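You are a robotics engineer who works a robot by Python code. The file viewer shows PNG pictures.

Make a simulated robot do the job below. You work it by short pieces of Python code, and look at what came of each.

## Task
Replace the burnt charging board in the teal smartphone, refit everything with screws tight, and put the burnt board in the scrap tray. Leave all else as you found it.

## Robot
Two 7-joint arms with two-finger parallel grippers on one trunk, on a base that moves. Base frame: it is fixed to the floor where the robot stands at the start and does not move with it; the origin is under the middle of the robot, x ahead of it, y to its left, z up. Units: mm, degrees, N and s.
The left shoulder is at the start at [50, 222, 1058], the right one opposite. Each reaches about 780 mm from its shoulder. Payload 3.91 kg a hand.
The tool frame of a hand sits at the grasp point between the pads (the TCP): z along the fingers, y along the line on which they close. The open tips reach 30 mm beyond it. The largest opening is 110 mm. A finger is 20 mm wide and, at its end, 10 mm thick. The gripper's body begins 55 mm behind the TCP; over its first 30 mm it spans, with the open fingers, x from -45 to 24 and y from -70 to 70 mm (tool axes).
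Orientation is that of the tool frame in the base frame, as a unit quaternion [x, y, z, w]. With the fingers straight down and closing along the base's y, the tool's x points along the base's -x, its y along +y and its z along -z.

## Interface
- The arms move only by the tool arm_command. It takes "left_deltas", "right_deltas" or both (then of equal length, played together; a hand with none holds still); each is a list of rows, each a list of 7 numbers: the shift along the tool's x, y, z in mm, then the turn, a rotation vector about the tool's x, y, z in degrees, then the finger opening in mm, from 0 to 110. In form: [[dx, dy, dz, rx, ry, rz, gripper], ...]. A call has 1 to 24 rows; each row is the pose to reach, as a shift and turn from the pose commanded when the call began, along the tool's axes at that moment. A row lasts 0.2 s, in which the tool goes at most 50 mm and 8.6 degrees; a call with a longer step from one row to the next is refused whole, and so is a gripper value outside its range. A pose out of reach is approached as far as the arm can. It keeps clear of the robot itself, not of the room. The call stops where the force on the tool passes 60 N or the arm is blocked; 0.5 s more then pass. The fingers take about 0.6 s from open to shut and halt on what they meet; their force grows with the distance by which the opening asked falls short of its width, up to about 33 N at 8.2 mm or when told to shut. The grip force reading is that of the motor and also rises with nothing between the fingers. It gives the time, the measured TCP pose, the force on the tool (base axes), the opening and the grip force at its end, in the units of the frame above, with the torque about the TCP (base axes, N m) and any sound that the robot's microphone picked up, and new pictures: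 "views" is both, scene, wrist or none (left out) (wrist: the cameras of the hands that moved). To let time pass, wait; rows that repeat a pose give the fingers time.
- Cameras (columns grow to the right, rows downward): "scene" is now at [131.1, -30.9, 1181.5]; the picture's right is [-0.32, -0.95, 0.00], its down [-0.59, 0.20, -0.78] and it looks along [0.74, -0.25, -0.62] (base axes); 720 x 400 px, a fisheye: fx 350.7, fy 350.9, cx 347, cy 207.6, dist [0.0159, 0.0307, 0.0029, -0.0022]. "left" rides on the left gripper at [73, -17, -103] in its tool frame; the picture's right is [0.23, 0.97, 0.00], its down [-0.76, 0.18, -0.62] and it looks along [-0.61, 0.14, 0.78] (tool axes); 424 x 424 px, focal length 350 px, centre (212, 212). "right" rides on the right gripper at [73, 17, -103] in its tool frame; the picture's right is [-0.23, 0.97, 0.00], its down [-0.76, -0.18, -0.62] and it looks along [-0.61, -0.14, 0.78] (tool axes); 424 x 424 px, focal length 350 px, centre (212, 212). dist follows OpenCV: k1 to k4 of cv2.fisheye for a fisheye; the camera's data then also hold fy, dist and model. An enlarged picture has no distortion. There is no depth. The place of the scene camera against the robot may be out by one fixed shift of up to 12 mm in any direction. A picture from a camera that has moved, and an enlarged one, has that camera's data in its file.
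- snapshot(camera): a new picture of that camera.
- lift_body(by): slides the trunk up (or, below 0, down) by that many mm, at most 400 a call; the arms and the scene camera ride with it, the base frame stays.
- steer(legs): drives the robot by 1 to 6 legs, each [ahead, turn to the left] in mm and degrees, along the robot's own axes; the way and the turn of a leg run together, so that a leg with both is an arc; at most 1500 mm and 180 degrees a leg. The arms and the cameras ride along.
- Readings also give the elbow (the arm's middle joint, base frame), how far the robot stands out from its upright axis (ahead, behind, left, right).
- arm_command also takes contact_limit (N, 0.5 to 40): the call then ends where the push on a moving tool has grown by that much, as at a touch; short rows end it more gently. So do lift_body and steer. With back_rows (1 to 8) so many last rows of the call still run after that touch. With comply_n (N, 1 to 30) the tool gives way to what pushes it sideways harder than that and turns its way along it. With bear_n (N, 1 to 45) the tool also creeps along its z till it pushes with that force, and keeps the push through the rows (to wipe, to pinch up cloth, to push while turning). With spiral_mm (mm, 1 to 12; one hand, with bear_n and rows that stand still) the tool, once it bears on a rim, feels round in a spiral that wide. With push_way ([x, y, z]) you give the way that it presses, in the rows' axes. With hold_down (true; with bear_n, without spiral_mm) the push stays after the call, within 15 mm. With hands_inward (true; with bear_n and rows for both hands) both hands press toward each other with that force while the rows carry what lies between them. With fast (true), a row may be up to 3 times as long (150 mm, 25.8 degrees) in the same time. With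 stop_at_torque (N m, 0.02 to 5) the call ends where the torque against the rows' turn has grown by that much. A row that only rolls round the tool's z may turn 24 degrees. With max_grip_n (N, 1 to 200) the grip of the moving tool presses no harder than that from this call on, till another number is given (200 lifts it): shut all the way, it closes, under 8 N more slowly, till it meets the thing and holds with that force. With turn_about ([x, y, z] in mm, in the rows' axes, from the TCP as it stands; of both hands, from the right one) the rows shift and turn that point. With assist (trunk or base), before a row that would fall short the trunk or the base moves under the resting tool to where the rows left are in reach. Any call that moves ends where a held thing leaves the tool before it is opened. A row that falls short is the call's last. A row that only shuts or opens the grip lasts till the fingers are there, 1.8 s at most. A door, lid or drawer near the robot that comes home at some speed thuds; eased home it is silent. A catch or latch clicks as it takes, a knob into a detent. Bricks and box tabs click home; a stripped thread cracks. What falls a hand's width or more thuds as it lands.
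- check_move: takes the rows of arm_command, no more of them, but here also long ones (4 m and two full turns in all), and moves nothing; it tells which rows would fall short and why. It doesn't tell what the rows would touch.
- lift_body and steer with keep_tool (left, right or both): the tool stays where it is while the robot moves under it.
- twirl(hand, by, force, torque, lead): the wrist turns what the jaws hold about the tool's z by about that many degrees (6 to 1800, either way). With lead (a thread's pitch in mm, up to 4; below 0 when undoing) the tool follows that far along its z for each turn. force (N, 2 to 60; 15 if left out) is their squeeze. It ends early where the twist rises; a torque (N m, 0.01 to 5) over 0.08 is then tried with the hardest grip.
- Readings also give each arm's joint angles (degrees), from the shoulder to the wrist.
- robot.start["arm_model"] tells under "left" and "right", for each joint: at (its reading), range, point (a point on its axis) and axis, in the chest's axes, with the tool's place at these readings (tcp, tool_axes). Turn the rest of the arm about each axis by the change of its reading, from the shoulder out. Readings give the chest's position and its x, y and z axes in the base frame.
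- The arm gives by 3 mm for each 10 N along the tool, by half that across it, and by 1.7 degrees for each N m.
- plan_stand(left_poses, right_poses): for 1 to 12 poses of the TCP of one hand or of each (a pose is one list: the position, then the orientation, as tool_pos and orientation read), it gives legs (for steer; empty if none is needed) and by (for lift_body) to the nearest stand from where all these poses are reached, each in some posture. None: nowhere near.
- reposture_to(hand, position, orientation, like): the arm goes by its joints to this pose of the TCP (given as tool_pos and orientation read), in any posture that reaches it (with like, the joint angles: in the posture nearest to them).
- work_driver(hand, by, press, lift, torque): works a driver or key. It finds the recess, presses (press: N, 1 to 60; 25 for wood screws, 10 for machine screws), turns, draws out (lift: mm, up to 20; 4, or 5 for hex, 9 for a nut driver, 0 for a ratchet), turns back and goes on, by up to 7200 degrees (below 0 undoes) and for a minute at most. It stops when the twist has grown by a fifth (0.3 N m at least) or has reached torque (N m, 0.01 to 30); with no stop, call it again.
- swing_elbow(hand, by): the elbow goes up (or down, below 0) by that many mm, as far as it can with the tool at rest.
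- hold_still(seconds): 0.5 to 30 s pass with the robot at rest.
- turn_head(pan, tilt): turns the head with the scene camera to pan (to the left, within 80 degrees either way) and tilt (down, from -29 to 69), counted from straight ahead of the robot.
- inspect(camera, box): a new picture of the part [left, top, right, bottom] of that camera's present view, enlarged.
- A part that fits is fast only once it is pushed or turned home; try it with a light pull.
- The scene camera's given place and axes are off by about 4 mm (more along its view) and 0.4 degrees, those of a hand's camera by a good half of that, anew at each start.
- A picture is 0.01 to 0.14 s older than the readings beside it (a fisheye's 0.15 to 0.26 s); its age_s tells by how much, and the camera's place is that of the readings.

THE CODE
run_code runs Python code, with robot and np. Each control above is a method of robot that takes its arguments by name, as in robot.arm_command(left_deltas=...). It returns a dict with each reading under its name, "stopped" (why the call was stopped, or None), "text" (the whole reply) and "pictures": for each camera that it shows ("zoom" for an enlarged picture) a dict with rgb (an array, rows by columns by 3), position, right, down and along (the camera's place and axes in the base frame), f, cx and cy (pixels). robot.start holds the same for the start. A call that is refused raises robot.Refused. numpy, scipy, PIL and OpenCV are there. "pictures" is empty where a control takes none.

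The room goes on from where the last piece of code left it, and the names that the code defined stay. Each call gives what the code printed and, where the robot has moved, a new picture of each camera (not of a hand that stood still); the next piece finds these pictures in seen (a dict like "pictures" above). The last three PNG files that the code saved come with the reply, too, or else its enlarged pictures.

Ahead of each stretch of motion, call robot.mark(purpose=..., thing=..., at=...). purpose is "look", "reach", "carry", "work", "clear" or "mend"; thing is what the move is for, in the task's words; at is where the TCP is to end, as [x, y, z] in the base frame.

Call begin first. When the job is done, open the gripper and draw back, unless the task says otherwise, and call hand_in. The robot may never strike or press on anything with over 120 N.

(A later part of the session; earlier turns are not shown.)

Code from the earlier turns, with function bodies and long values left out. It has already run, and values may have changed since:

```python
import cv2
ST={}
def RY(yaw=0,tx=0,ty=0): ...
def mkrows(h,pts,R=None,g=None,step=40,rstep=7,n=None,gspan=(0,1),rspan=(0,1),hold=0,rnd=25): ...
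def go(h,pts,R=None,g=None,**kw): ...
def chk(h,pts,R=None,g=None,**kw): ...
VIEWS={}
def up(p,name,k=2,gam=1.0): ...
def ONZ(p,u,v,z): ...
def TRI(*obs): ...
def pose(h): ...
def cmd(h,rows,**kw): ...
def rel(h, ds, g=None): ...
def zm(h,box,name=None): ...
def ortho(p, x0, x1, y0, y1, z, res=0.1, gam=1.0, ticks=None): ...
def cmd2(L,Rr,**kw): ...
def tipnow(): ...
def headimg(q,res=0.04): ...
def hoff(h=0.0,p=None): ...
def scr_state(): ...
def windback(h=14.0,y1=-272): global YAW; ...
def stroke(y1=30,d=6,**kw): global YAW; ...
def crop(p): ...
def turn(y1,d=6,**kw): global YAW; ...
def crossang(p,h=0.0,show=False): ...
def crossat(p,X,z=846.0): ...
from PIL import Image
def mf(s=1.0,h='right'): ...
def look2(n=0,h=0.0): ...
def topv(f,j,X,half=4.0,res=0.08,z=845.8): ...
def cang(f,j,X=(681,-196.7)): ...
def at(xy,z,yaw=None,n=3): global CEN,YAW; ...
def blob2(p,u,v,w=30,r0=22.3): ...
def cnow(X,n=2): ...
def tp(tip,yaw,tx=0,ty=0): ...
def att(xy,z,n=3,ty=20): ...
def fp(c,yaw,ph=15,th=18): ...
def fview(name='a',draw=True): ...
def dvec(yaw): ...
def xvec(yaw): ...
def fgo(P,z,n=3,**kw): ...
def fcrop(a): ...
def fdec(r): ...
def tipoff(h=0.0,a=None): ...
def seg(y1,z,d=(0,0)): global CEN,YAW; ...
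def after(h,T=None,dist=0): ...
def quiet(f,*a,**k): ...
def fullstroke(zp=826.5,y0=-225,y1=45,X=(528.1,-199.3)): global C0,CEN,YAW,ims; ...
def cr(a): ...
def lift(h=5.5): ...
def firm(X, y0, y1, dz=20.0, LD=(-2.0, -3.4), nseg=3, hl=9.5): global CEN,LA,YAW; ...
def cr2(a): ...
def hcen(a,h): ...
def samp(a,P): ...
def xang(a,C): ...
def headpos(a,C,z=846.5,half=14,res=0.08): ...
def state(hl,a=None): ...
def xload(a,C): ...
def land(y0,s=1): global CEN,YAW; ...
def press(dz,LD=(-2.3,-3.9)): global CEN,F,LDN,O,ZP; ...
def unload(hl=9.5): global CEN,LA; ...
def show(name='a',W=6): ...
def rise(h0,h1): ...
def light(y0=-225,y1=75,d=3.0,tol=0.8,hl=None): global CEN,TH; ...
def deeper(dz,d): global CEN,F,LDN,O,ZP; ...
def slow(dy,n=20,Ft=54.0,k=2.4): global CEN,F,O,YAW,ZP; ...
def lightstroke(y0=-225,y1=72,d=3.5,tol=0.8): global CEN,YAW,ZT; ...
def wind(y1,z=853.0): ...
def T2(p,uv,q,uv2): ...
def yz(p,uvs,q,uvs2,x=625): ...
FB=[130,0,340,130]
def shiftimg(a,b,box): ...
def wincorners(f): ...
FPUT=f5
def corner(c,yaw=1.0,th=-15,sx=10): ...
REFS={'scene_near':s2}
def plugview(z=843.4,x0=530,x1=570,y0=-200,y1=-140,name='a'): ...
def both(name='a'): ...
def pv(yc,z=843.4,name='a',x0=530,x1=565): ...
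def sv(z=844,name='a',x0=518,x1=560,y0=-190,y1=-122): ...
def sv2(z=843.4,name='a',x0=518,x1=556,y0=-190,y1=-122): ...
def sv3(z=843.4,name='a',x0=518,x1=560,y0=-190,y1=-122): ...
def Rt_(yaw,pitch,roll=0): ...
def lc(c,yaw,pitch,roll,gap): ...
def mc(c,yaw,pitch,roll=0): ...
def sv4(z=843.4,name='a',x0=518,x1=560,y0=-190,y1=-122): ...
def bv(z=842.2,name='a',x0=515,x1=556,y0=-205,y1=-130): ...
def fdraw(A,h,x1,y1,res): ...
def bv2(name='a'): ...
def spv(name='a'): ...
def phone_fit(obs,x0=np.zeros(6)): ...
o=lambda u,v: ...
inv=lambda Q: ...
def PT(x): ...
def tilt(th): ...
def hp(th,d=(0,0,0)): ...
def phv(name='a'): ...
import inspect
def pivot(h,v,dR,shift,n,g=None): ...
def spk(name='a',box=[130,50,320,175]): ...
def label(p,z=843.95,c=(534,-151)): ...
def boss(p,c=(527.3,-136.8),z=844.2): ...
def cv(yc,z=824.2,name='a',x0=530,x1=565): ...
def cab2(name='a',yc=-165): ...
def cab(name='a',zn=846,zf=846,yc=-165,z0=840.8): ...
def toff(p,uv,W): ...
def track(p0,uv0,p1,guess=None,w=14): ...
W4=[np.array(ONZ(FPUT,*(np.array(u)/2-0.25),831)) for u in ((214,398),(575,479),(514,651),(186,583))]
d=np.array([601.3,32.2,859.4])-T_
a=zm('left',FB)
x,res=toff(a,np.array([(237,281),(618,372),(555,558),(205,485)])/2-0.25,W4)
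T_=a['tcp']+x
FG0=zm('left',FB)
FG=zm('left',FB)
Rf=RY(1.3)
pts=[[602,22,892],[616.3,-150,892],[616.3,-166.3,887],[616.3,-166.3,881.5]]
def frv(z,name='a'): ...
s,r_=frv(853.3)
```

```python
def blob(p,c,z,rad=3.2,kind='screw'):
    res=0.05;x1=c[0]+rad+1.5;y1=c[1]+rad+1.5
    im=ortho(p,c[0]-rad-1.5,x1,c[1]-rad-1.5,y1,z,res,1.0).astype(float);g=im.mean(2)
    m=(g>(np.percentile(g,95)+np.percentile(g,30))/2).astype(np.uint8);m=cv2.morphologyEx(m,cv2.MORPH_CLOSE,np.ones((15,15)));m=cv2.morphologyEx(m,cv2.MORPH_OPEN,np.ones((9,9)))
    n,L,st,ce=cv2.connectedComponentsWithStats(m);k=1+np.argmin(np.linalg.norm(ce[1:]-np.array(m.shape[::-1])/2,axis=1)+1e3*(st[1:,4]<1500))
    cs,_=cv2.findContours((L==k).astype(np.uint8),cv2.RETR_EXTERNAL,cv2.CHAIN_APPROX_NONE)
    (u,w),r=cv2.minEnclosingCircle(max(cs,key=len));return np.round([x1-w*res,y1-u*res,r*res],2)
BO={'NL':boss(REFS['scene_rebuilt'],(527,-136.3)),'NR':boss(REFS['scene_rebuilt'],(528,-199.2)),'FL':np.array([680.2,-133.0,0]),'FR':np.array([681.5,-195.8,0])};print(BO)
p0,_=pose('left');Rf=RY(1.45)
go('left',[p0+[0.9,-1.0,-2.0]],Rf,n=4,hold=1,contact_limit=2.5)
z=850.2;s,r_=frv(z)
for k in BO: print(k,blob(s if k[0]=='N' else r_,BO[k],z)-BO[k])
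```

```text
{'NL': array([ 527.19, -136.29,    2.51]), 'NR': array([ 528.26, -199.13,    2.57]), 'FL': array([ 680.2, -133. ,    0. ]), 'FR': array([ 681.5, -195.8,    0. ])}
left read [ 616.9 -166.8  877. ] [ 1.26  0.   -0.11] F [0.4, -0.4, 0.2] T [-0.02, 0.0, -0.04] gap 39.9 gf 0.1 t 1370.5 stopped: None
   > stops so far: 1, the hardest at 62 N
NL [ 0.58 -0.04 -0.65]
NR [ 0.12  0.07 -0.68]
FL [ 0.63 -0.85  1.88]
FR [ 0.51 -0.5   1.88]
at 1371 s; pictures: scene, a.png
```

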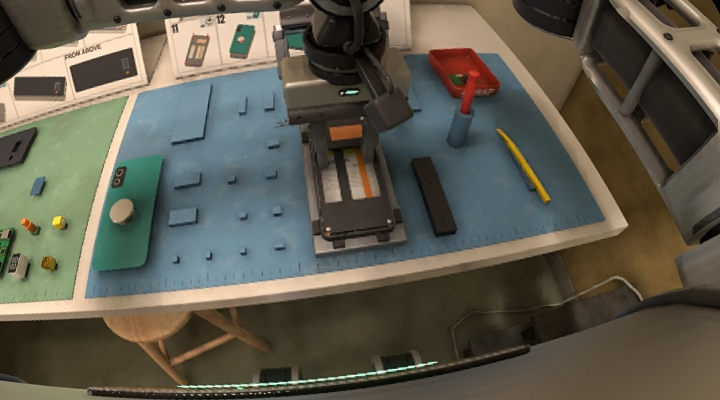

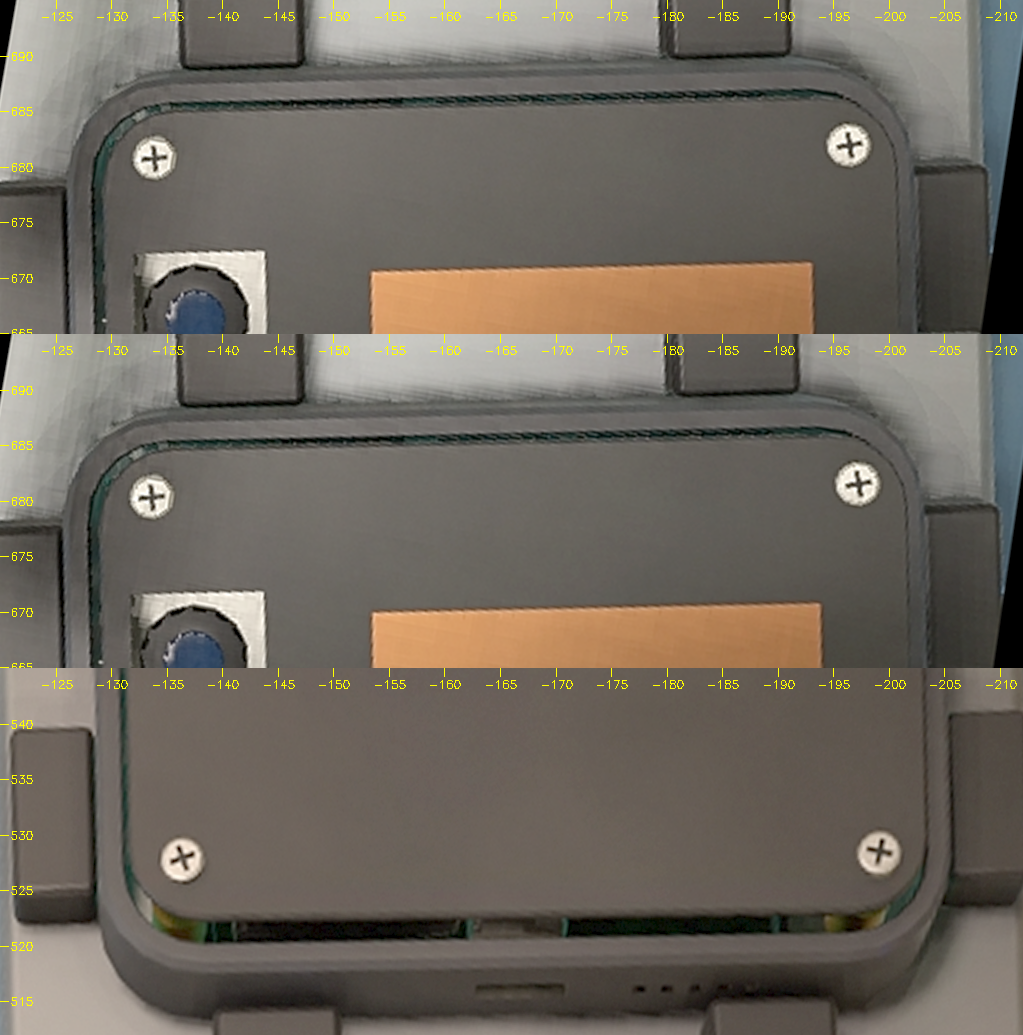

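```python
p0,_=pose('left');Rf=RY(1.72)
go('left',[p0+[-0.45,0.35,-1.0]],Rf,n=3,hold=2,contact_limit=2.5)
z=849.0;s,r_=frv(z)
for k in BO: print(k,blob(s if k[0]=='N' else r_,BO[k],z)-BO[k])
```

```text
left read [ 615.9 -167.4  875.7] [ 1.72  0.   -0.11] F [0.4, -0.6, -0.2] T [0.01, -0.02, -0.05] gap 39.9 gf 0.0 t 1374.4 stopped: None
   > left_mean force: [0.21, 0.49, 0.24]
   > right_mean force: [0.1, 0.38, -0.16]
   > stops so far: 1, the hardest at 62 N
NL [-0.48 -0.37 -0.65]
NR [-0.53 -0.39 -0.66]
FL [-0.68 -0.09  1.87]
FR [-0.28 -0.2   1.95]
at 1374 s; pictures: scene, a.png
```

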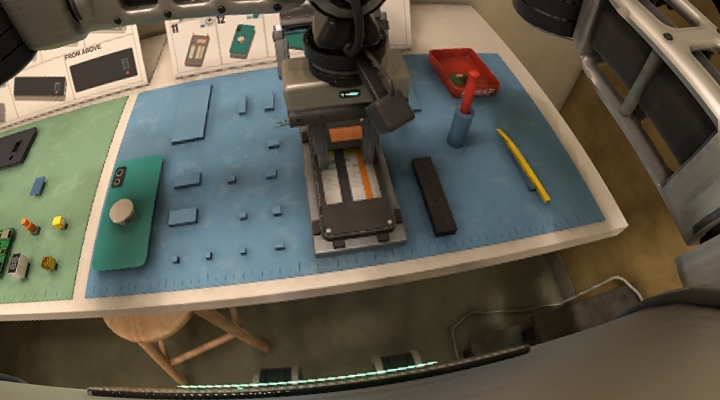

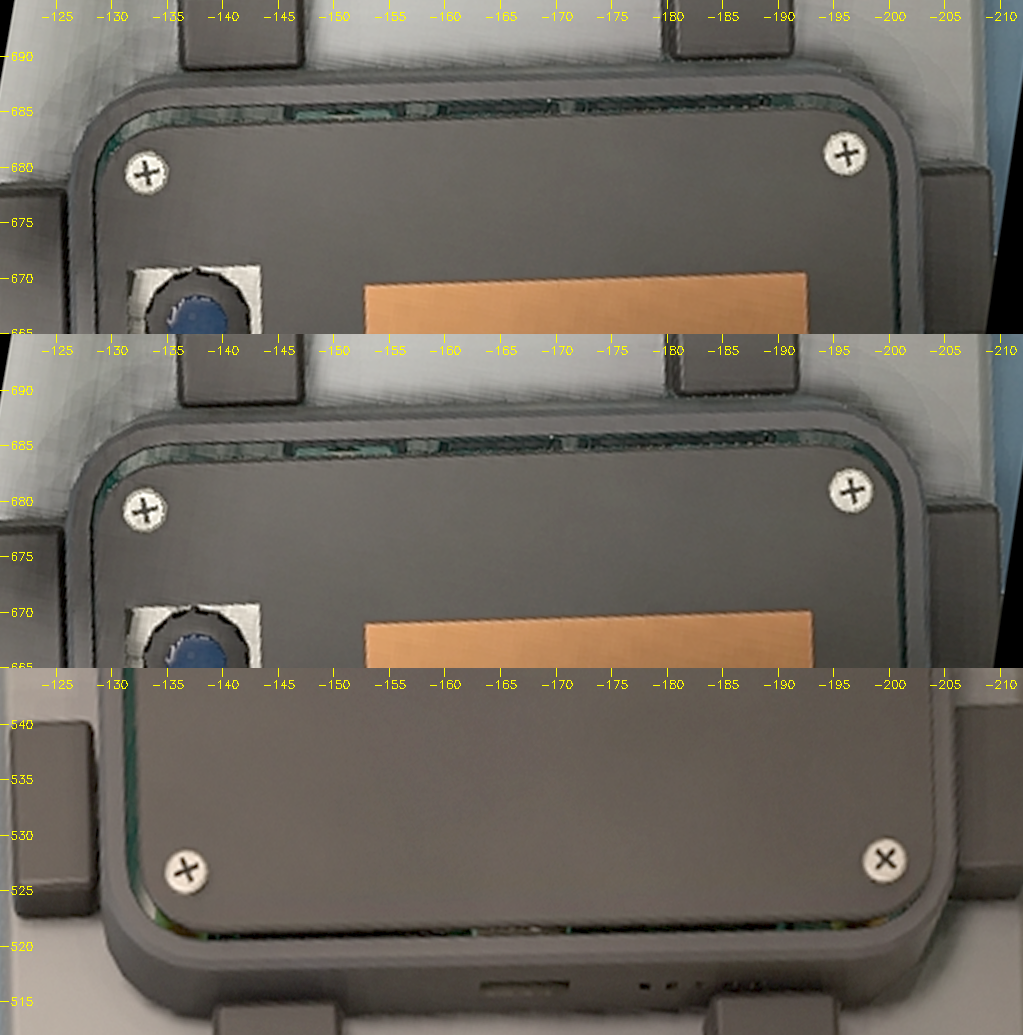

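```python
dx,dy=0.4,0.25
cmd('left',rel('left',[[dx,dy,-0.2],[dx,dy,-0.7],[dx,dy,-1.3],[dx,dy,-1.9],[dx,dy,-2.5],[dx,dy,-3.1],[dx,dy,-3.7],[dx,dy,-4.3],[dx,dy,-4.9]]),contact_limit=2.5)
z=847.0;s,r_=frv(z)
for k in BO: print(k,blob(s if k[0]=='N' else r_,BO[k],z)-BO[k])
a=zm('left',FB);up(a,'b',1.5,0.7)
```

```text
left read [ 615.8 -166.3  873.6] [1.72 0.   0.  ] F [-0.7, 0.3, -0.3] T [-0.02, 0.0, 0.01] gap 39.9 gf 0.0 t 1379.3 stopped: stopped in row 8 (left hand): the force on the tool changed by as much as was asked; the commanded pose now lies on the row's line, as far along as the tool got
   > stops so far: 1, the hardest at 62 N
   > stopped in row 8 (left hand): the force on the tool changed by as much as was asked; the commanded pose now lies on the row's line, as far along as the tool got
   est [ 616.1  -165.94  874.32]
NL [-0.23 -0.47 -0.65]
NR [ 0.05 -0.72 -0.66]
FL [-0.72  0.21  1.87]
FR [-0.43 -0.04  1.92]
at 1379 s; pictures: scene, a.png, b.png
```

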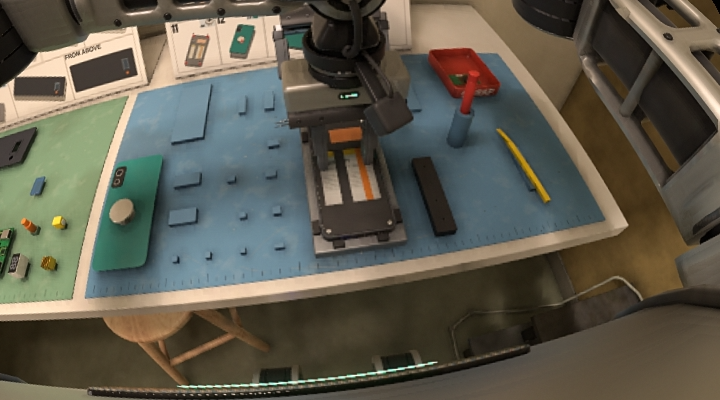

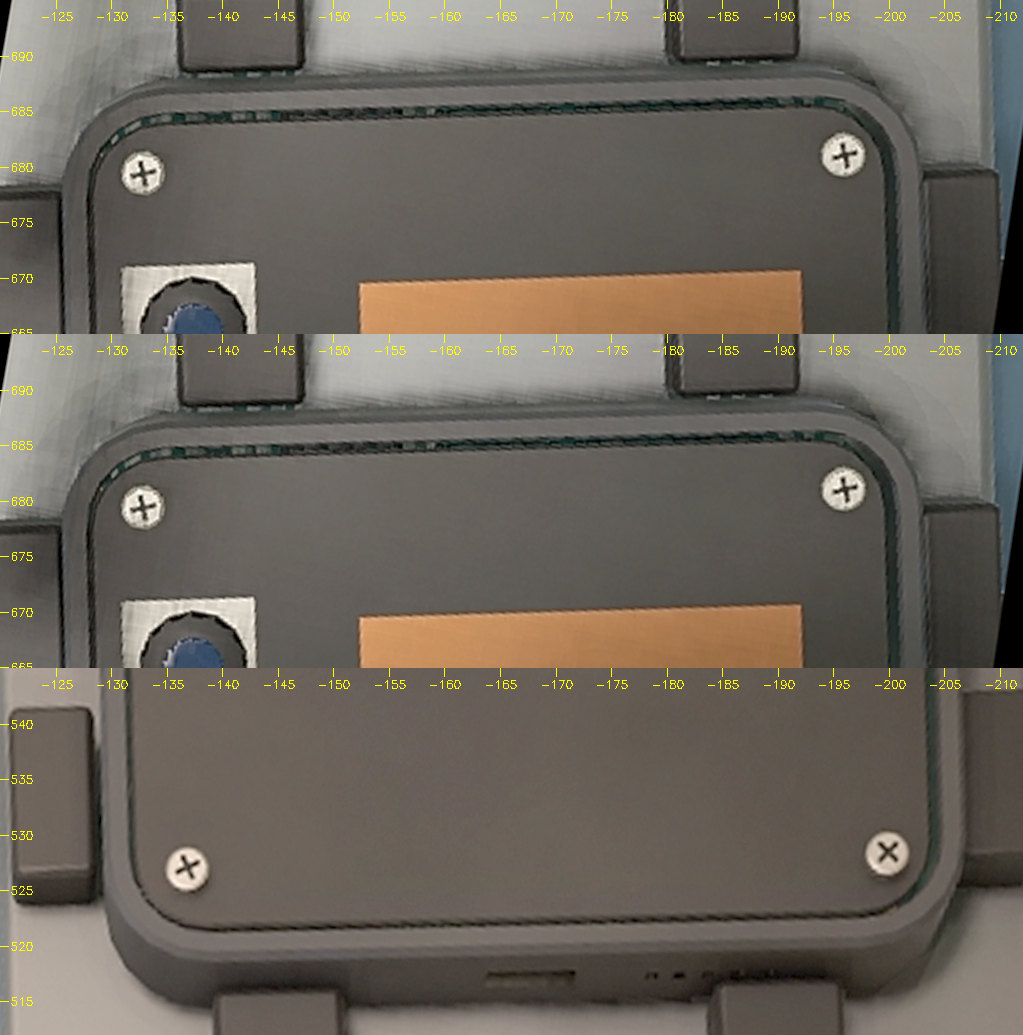

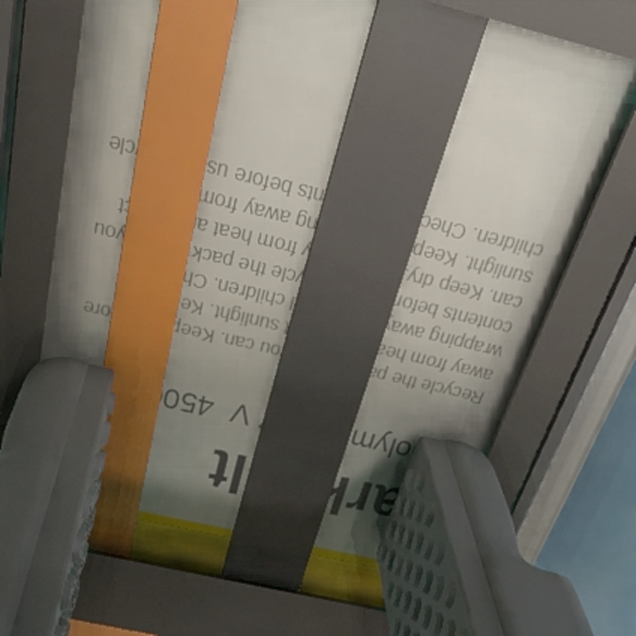

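```python
cmd('left',rel('left',[[0.2,0.05,0.2],[0.45,0.1,0.25],[0.45,0.1,0.25]]),contact_limit=2.5)
robot.mark(purpose='clear',thing='mid frame',at=[616,-166,884])
cmd('left',rel('left',[[0,0,0]]*3+[[0,0,1.5],[0,0,4],[0,0,8],[0,0,10]],[37,35,35,35,35,35,35]))
z=846.9;s,r_=frv(z)
for k in BO: print(k,blob(s if k[0]=='N' else r_,BO[k],z)-BO[k])
s2=zm('scene',[320,205,400,250]);up(s2,'b',1.5,0.6)
```

```text
left read [ 616.9 -166.4  875.3] [1.72 0.   0.  ] F [-0.9, 0.1, 0.4] T [0.0, -0.03, 0.0] gap 39.9 gf 0.0 t 1380.3 stopped: None
   > stops so far: 1, the hardest at 62 N
left read [ 617.4 -166.2  886.2] [ 1.72  0.   -0.11] F [0.5, 0.2, -0.4] T [0.01, 0.02, 0.02] gap 36.3 gf 0.1 t 1382.7 stopped: None
   > stops so far: 1, the hardest at 62 N
NL [ 0.11 -0.55 -0.64]
NR [ 0.43 -0.75 -0.67]
FL [-0.47  0.19  1.89]
FR [-0.04 -0.15  1.95]
at 1383 s; pictures: scene, left, a.png, b.png
```

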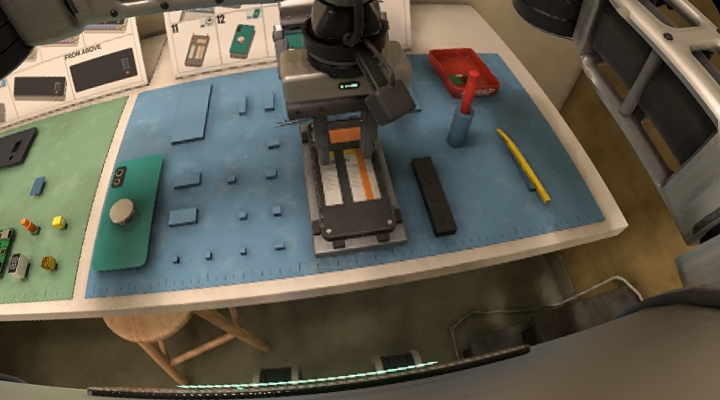

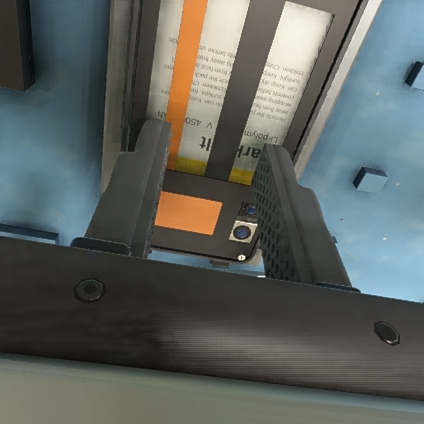

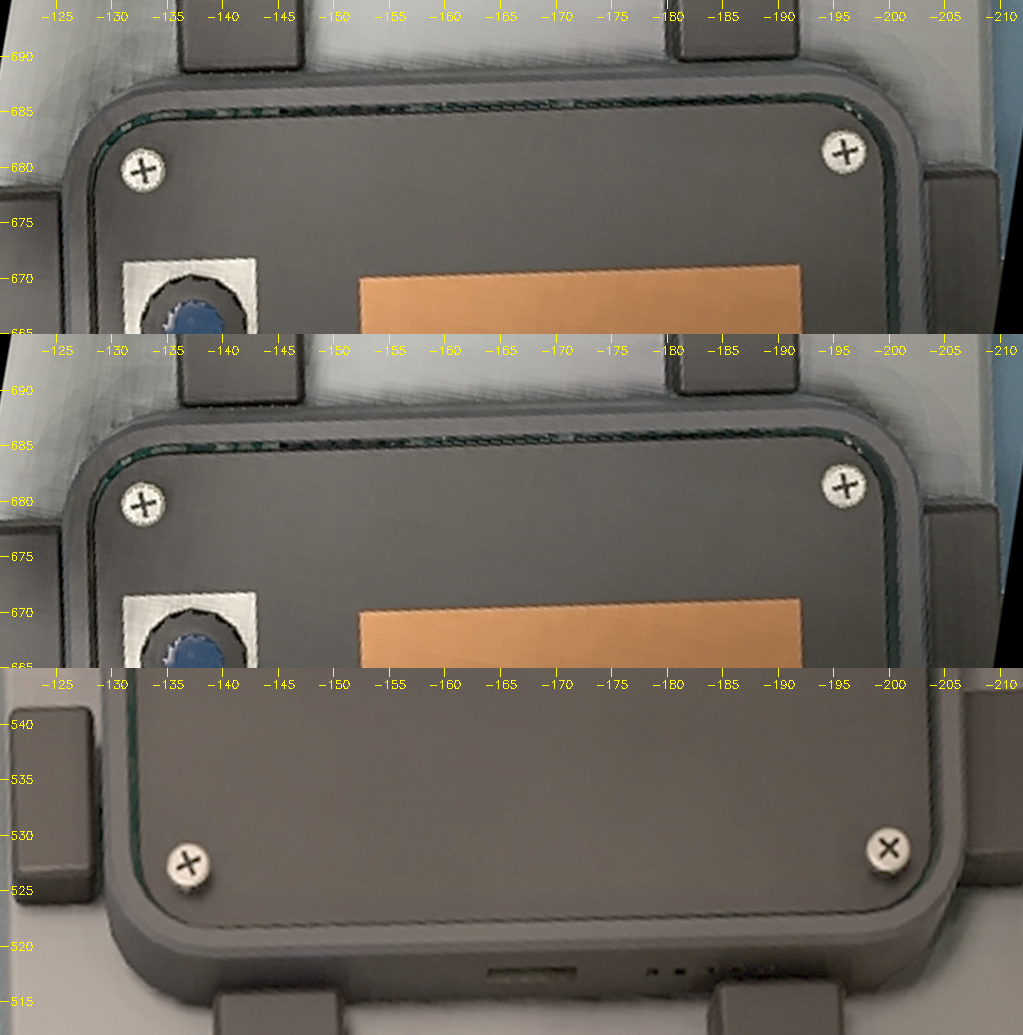

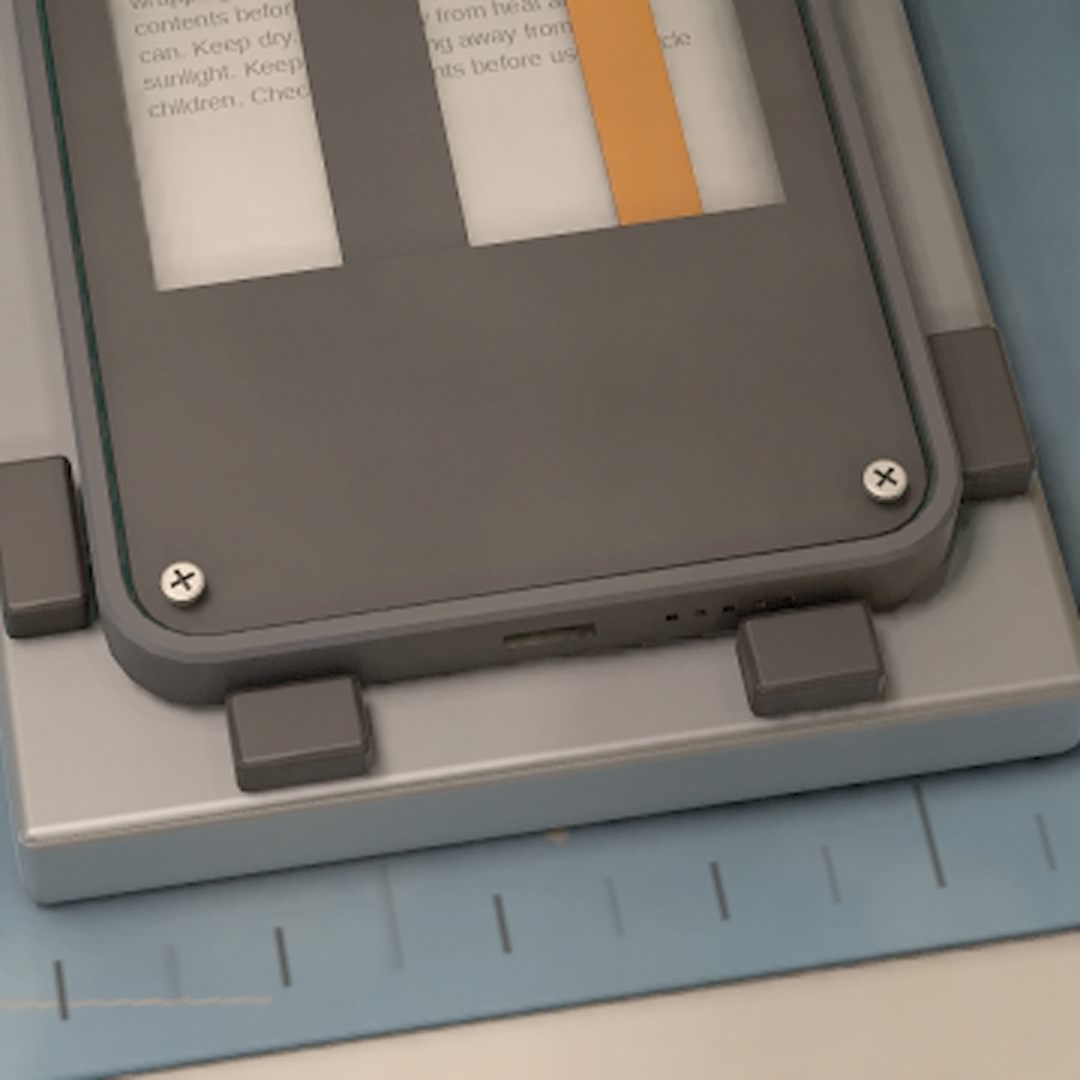

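```python
s=zm('scene',[295,115,415,260]);r_=zm('right',[150,110,310,230]);s0=REFS['scene_rebuilt'];r0=REFS['right_farend']
def shift(A,B):
    g=lambda I: cv2.cvtColor(I,cv2.COLOR_RGB2GRAY).astype(np.float32)
    M=cv2.matchTemplate(g(B),g(A)[30:-30,30:-30],cv2.TM_CCOEFF_NORMED);j,k=np.unravel_index(M.argmax(),M.shape);return j-30,k-30,M.max()
for nm,box,z in (('padL',(522,548,-130.5,-117),844),('padNL',(505,521,-155,-135),844),('padNR',(506,522,-200,-181),844),('padR',(523,549,-218,-205),844)):
    j,k,m=shift(ortho(s0,*box,z,0.05),ortho(s,*box,z,0.05));print(nm,-j*0.05,-k*0.05,round(float(m),2))
def mark(im,c,x1,y1,res,r=2):
    cv2.circle(im,(int(round((y1-c[1])/res)),int(round((x1-c[0])/res))),int(r/res),(255,0,0),1);return im
rows=[]
for q,zz in ((s0,846.9),(s,846.9)):
    rows.append(np.hstack([ortho(q,516,536,-146,-126,zz,0.04,0.6,2),ortho(q,517,537,-210,-190,zz,0.04,0.6,2)]))
Image.fromarray(np.vstack(rows)).save('a.png')
rows=[]
for q,zz in ((r0,846.9),(r_,846.9)):
    rows.append(np.hstack([ortho(q,671,691,-143,-123,zz,0.04,0.7,2),ortho(q,672,692,-206,-186,zz,0.04,0.7,2)]))
Image.fromarray(np.vstack(rows)).save('b.png')
print(type(VIEWS),len(VIEWS), list(VIEWS)[:40] if isinstance(VIEWS,dict) else '')
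```

```text
padL 0.0 0.05 0.96
padNL -0.05 0.0 1.0
padNR -0.05 0.0 1.0
padR 0.05 -0.6000000000000001 0.93
<class 'dict'> 1 ['h1f']
at 1383 s; pictures: a.png, b.png
```

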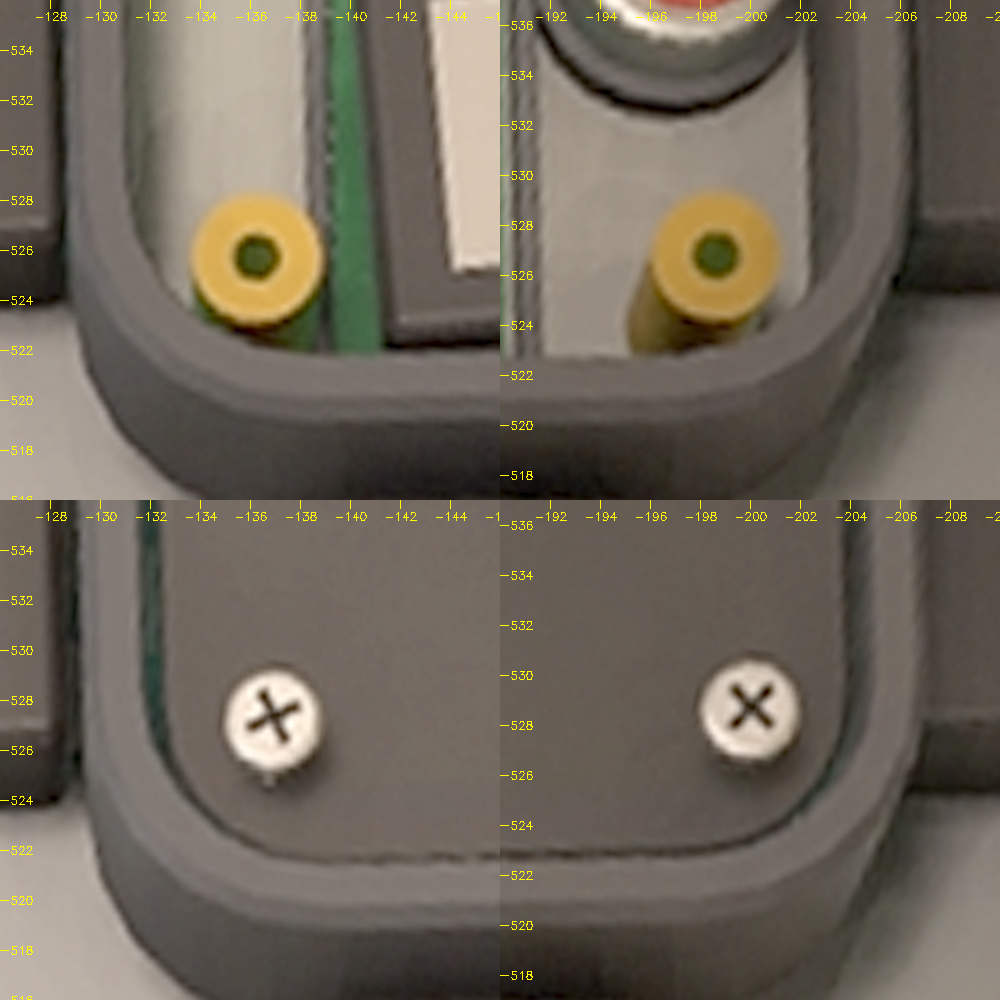

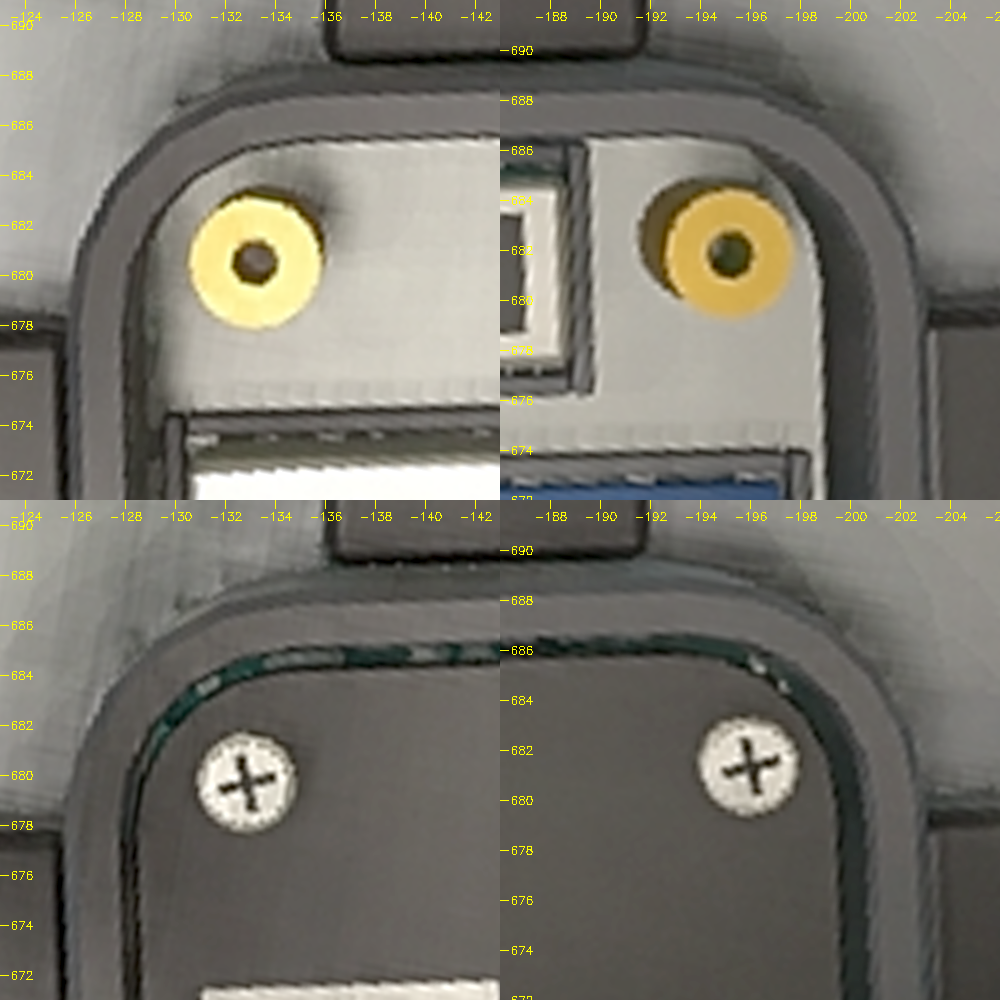

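```python
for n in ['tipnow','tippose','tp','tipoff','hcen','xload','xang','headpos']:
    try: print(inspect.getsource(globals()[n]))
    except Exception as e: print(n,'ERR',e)
import types
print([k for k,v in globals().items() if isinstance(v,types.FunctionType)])
d=zm('scene',[430,55,500,160]);up(d,'a',1.4,0.7)
```

```text
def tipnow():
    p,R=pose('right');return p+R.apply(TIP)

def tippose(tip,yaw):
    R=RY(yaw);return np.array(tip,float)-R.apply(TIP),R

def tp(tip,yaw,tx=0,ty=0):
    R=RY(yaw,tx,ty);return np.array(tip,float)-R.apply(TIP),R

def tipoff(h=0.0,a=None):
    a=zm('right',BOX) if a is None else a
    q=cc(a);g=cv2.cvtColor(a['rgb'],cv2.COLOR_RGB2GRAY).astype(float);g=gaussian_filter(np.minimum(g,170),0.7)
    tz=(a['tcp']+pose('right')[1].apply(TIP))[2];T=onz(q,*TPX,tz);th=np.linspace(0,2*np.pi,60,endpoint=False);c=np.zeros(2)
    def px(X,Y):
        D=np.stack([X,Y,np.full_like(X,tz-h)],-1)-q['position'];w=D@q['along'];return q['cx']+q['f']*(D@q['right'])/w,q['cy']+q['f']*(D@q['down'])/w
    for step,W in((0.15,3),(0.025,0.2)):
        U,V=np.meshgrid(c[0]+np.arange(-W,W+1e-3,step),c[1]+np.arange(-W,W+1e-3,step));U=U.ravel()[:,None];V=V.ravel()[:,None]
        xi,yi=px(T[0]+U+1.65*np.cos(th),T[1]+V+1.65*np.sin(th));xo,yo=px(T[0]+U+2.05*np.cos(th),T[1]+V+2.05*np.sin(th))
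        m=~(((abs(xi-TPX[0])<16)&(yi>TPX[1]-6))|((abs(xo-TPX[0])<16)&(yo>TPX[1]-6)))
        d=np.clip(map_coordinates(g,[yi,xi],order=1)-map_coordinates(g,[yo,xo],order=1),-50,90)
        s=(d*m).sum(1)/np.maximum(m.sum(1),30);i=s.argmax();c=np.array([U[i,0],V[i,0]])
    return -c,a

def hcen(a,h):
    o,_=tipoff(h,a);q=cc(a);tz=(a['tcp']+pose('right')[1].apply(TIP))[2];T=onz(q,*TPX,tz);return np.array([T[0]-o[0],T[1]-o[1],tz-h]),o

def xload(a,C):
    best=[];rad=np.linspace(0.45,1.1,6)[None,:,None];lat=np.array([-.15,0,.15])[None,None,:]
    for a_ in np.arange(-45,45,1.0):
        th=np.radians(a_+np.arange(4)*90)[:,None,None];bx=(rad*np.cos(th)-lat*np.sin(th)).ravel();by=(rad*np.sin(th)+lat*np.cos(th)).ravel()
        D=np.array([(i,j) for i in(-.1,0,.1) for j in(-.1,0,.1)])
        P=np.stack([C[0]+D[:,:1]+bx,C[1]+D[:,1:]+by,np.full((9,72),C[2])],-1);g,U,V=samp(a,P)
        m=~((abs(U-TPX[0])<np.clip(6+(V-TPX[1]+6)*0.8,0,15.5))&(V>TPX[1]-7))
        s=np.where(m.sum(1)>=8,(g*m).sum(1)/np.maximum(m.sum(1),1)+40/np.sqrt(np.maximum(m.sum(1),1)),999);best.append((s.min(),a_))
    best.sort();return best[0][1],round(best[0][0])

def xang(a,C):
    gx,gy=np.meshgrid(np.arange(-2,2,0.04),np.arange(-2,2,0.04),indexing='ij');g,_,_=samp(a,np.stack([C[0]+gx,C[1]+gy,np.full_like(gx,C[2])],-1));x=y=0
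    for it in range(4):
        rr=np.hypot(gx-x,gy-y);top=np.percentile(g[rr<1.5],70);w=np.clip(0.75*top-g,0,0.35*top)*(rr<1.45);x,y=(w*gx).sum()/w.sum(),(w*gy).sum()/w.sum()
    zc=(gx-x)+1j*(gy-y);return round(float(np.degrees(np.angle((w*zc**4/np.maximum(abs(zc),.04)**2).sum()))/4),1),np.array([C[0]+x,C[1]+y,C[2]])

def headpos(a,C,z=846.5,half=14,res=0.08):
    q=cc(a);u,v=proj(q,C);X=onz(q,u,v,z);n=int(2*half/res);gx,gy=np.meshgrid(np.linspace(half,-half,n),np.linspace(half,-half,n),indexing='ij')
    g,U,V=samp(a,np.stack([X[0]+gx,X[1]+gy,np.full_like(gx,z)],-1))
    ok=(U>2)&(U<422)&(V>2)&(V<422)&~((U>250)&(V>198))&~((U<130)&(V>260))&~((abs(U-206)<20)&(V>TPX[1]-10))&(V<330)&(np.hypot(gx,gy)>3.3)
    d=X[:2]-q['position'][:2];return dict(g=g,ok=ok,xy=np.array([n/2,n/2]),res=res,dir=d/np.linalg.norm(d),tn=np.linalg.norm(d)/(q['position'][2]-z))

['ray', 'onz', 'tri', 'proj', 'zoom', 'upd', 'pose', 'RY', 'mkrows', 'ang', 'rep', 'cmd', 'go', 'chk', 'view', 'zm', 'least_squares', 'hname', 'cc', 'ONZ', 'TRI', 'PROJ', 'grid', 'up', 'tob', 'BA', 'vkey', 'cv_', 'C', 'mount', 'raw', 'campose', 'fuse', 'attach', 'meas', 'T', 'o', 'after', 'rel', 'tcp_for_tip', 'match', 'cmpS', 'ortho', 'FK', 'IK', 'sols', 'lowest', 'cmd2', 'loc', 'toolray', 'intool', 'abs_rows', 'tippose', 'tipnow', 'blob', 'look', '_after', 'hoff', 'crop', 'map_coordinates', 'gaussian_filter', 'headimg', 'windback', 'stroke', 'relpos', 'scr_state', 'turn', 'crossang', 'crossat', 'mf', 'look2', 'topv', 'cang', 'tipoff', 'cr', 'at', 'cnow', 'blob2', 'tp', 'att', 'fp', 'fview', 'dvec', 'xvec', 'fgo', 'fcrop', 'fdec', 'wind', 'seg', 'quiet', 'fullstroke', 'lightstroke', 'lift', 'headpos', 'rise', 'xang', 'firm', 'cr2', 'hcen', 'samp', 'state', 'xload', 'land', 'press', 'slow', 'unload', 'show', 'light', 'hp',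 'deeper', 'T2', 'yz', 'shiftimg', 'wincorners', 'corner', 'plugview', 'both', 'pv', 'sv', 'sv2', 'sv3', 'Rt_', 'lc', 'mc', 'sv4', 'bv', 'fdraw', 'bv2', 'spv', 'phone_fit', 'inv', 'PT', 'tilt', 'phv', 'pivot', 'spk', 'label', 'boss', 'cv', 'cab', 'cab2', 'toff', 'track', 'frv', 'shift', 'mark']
at 1383 s; pictures: a.png
```

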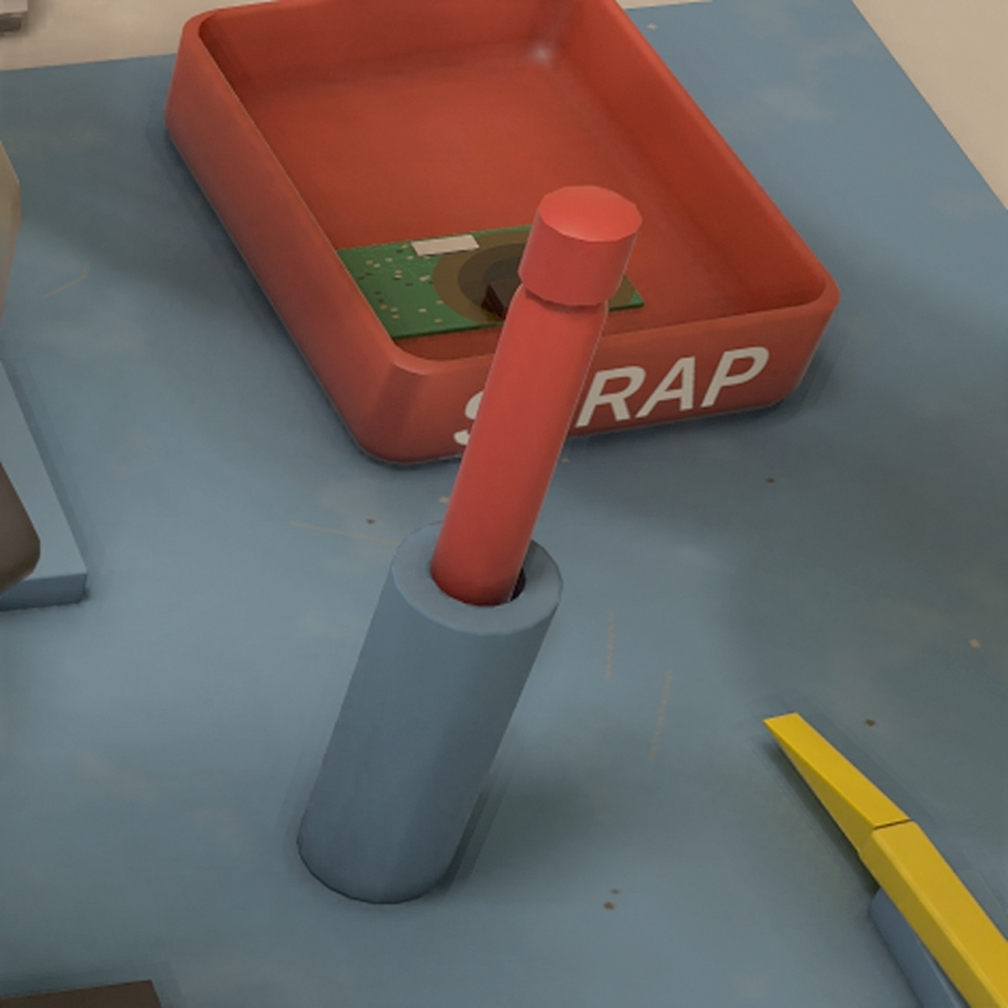

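```python
print('top',ONZ(d,590/1.4,213/1.4,932.5),'hole',ONZ(d,478/1.4,575/1.4,877.3))
robot.mark(purpose='reach',thing='screwdriver',at=[652,-321,909])
p0,_=pose('left')
L=mkrows('left',[p0+[0,0,28],[595,40,925],[587.7,113.9,925]],RY(0),50,n=16,rnd=22,gspan=(0.2,0.8),hold=1)
pr,_=pose('right')
Rr=mkrows('right',[[692,-200,972],[654,-315,978],[652,-321,972]],RY(0),30,n=16,rnd=30,rspan=(0.2,0.95),gspan=(0.1,0.7),hold=1)
print(robot.check_move(left_deltas=L,right_deltas=Rr)['text'])
r=cmd2(L,Rr);print([l for l in r['text'].split('\n') if 'joint' in l])
c=zm('right',[120,60,300,240]);up(c,'a',2,0.8)
```

```text
top [ 656.06 -319.88  932.5 ] hole [ 651.56 -320.74  877.3 ]
every row is in reach
left read [588.4 112.2 924.9] [0.11 0.11 0.11] F [0.3, 0.2, 0.0] T [-0.01, 0.03, -0.02] gap 49.9 gf 0.0 t 1386.3 stopped: None
right read [ 652.1 -321.   972.3] [-0.11 -0.23 -0.23] F [0.0, -0.4, 0.1] T [0.02, -0.01, 0.01] gap 30.1 gf 0.0 t 1386.3 stopped: None
   > stops so far: 1, the hardest at 62 N
   meas-cmd [-0.12  0.06  1.  ] est [ 651.95 -320.98  972.41] [-0.03 -0.09 -0.1 ]
['left_joint angles: [103.3, 65.5, -92.3, 128.6, -79.5, 94.2, -115.9]', 'right_joint angles: [124.8, 47.1, -112.8, 110.0, -67.4, 86.0, -123.3]', "left joints allow a turn about the tool's z of: [50.0, -290.0]", "right joints allow a turn about the tool's z of: [310.0, -50.0]"]
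at 1386 s; pictures: scene, right, left, a.png
```

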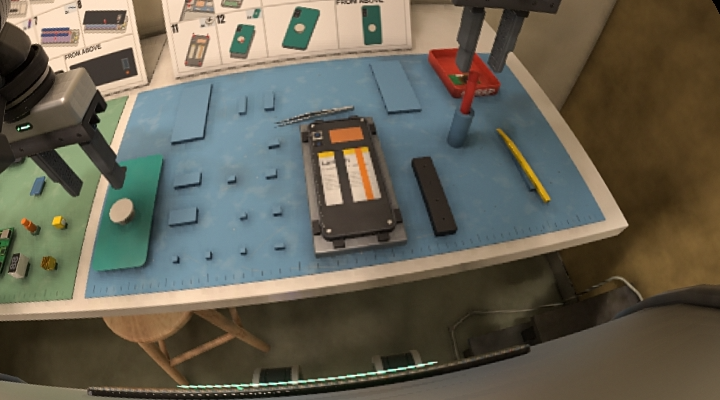

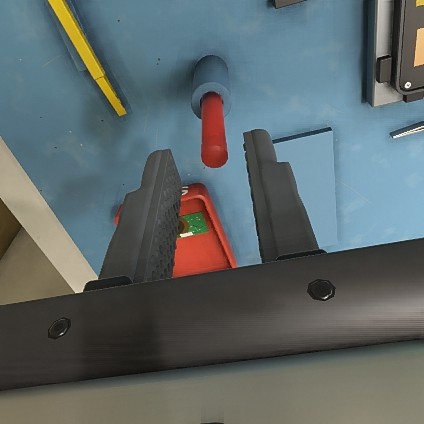

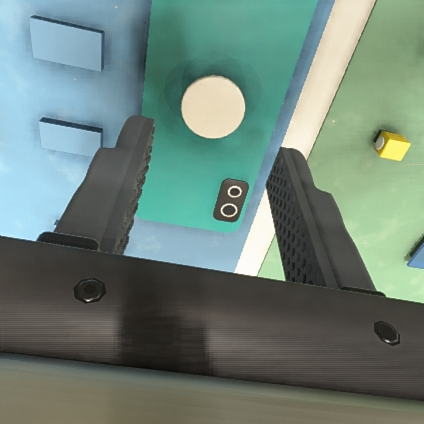

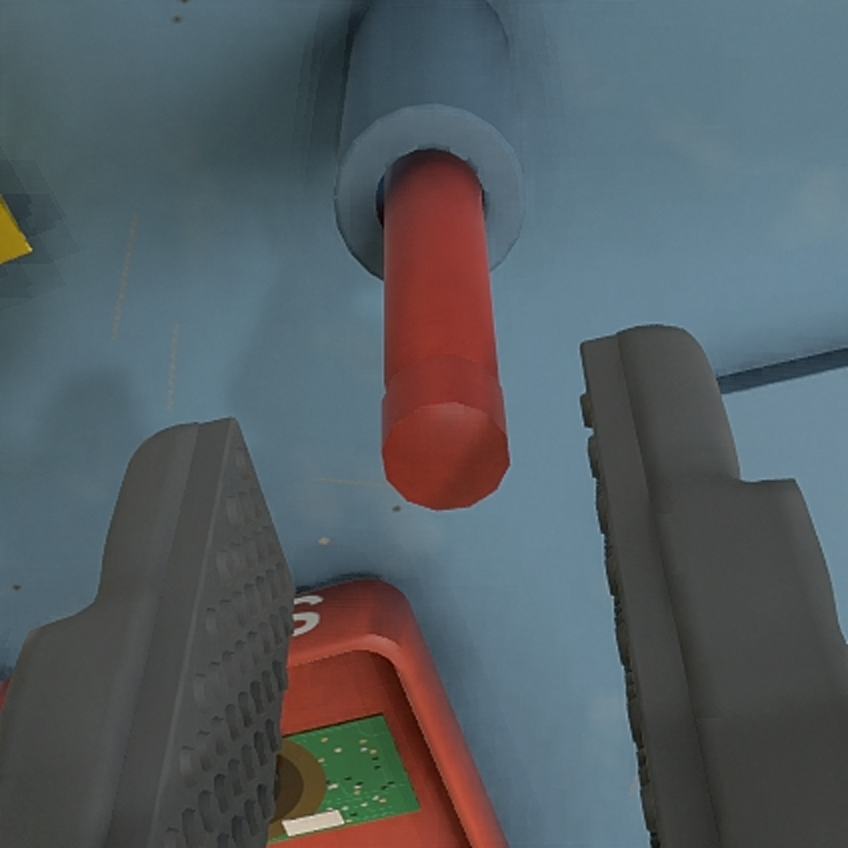

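```python
print('top',TRI((d,590/1.4,213/1.4),(c,446/2,455/2)))
print('hole',TRI((d,478/1.4,577/1.4),(c,430/2,196/2)))
for z in (930,931,932,933): print(z,ONZ(c,446/2,455/2,z),ONZ(d,590/1.4,213/1.4,z))
print(ONZ(c,430/2,196/2,877.3),ONZ(c,433/2,196/2,877.3))
```

```text
top (array([ 656.27, -320.2 ,  932.21]), [0.17, 0.17])
hole (array([ 650.74, -320.49,  877.59]), [0.14, 0.14])
930 [ 657.36 -320.57  930.  ] [ 659.39 -321.97  930.  ]
931 [ 656.81 -320.46  931.  ] [ 658.06 -321.13  931.  ]
932 [ 656.25 -320.34  932.  ] [ 656.73 -320.3   932.  ]
933 [ 655.7  -320.22  933.  ] [ 655.4  -319.46  933.  ]
[ 650.75 -320.62  877.3 ] [ 650.83 -320.26  877.3 ]
at 1386 s; pictures: none, as the robot has not moved
```

```python
ax=np.array([np.sin(np.radians(5)),0,np.cos(np.radians(5))]);G0=np.array([654.3,-320.35,910.5]);Rg=RY(0,0,5)
go('right',[G0+ax*56,G0+ax*12,G0],Rg,20,n=9,rnd=4,rspan=(0,0.3),gspan=(0.3,0.8),hold=1,contact_limit=3)
c=zm('right',[150,80,270,240]);up(c,'a',2,0.8)
d=zm('scene',[430,55,500,160]);up(d,'b',1.2,0.7)
```

```text
right read [ 652.7 -320.4  912.1] [-0.13 -0.34  4.82] F [-1.2, 0.9, -0.2] T [0.07, -0.03, 0.01] gap 19.5 gf 0.1 t 1389.5 stopped: None
   > stops so far: 1, the hardest at 62 N
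   meas-cmd [-0.87 -0.79  1.3 ] est [ 654.03 -320.6   910.91] [-0.04 -0.12  4.95]
at 1390 s; pictures: scene, right, a.png, b.png
```

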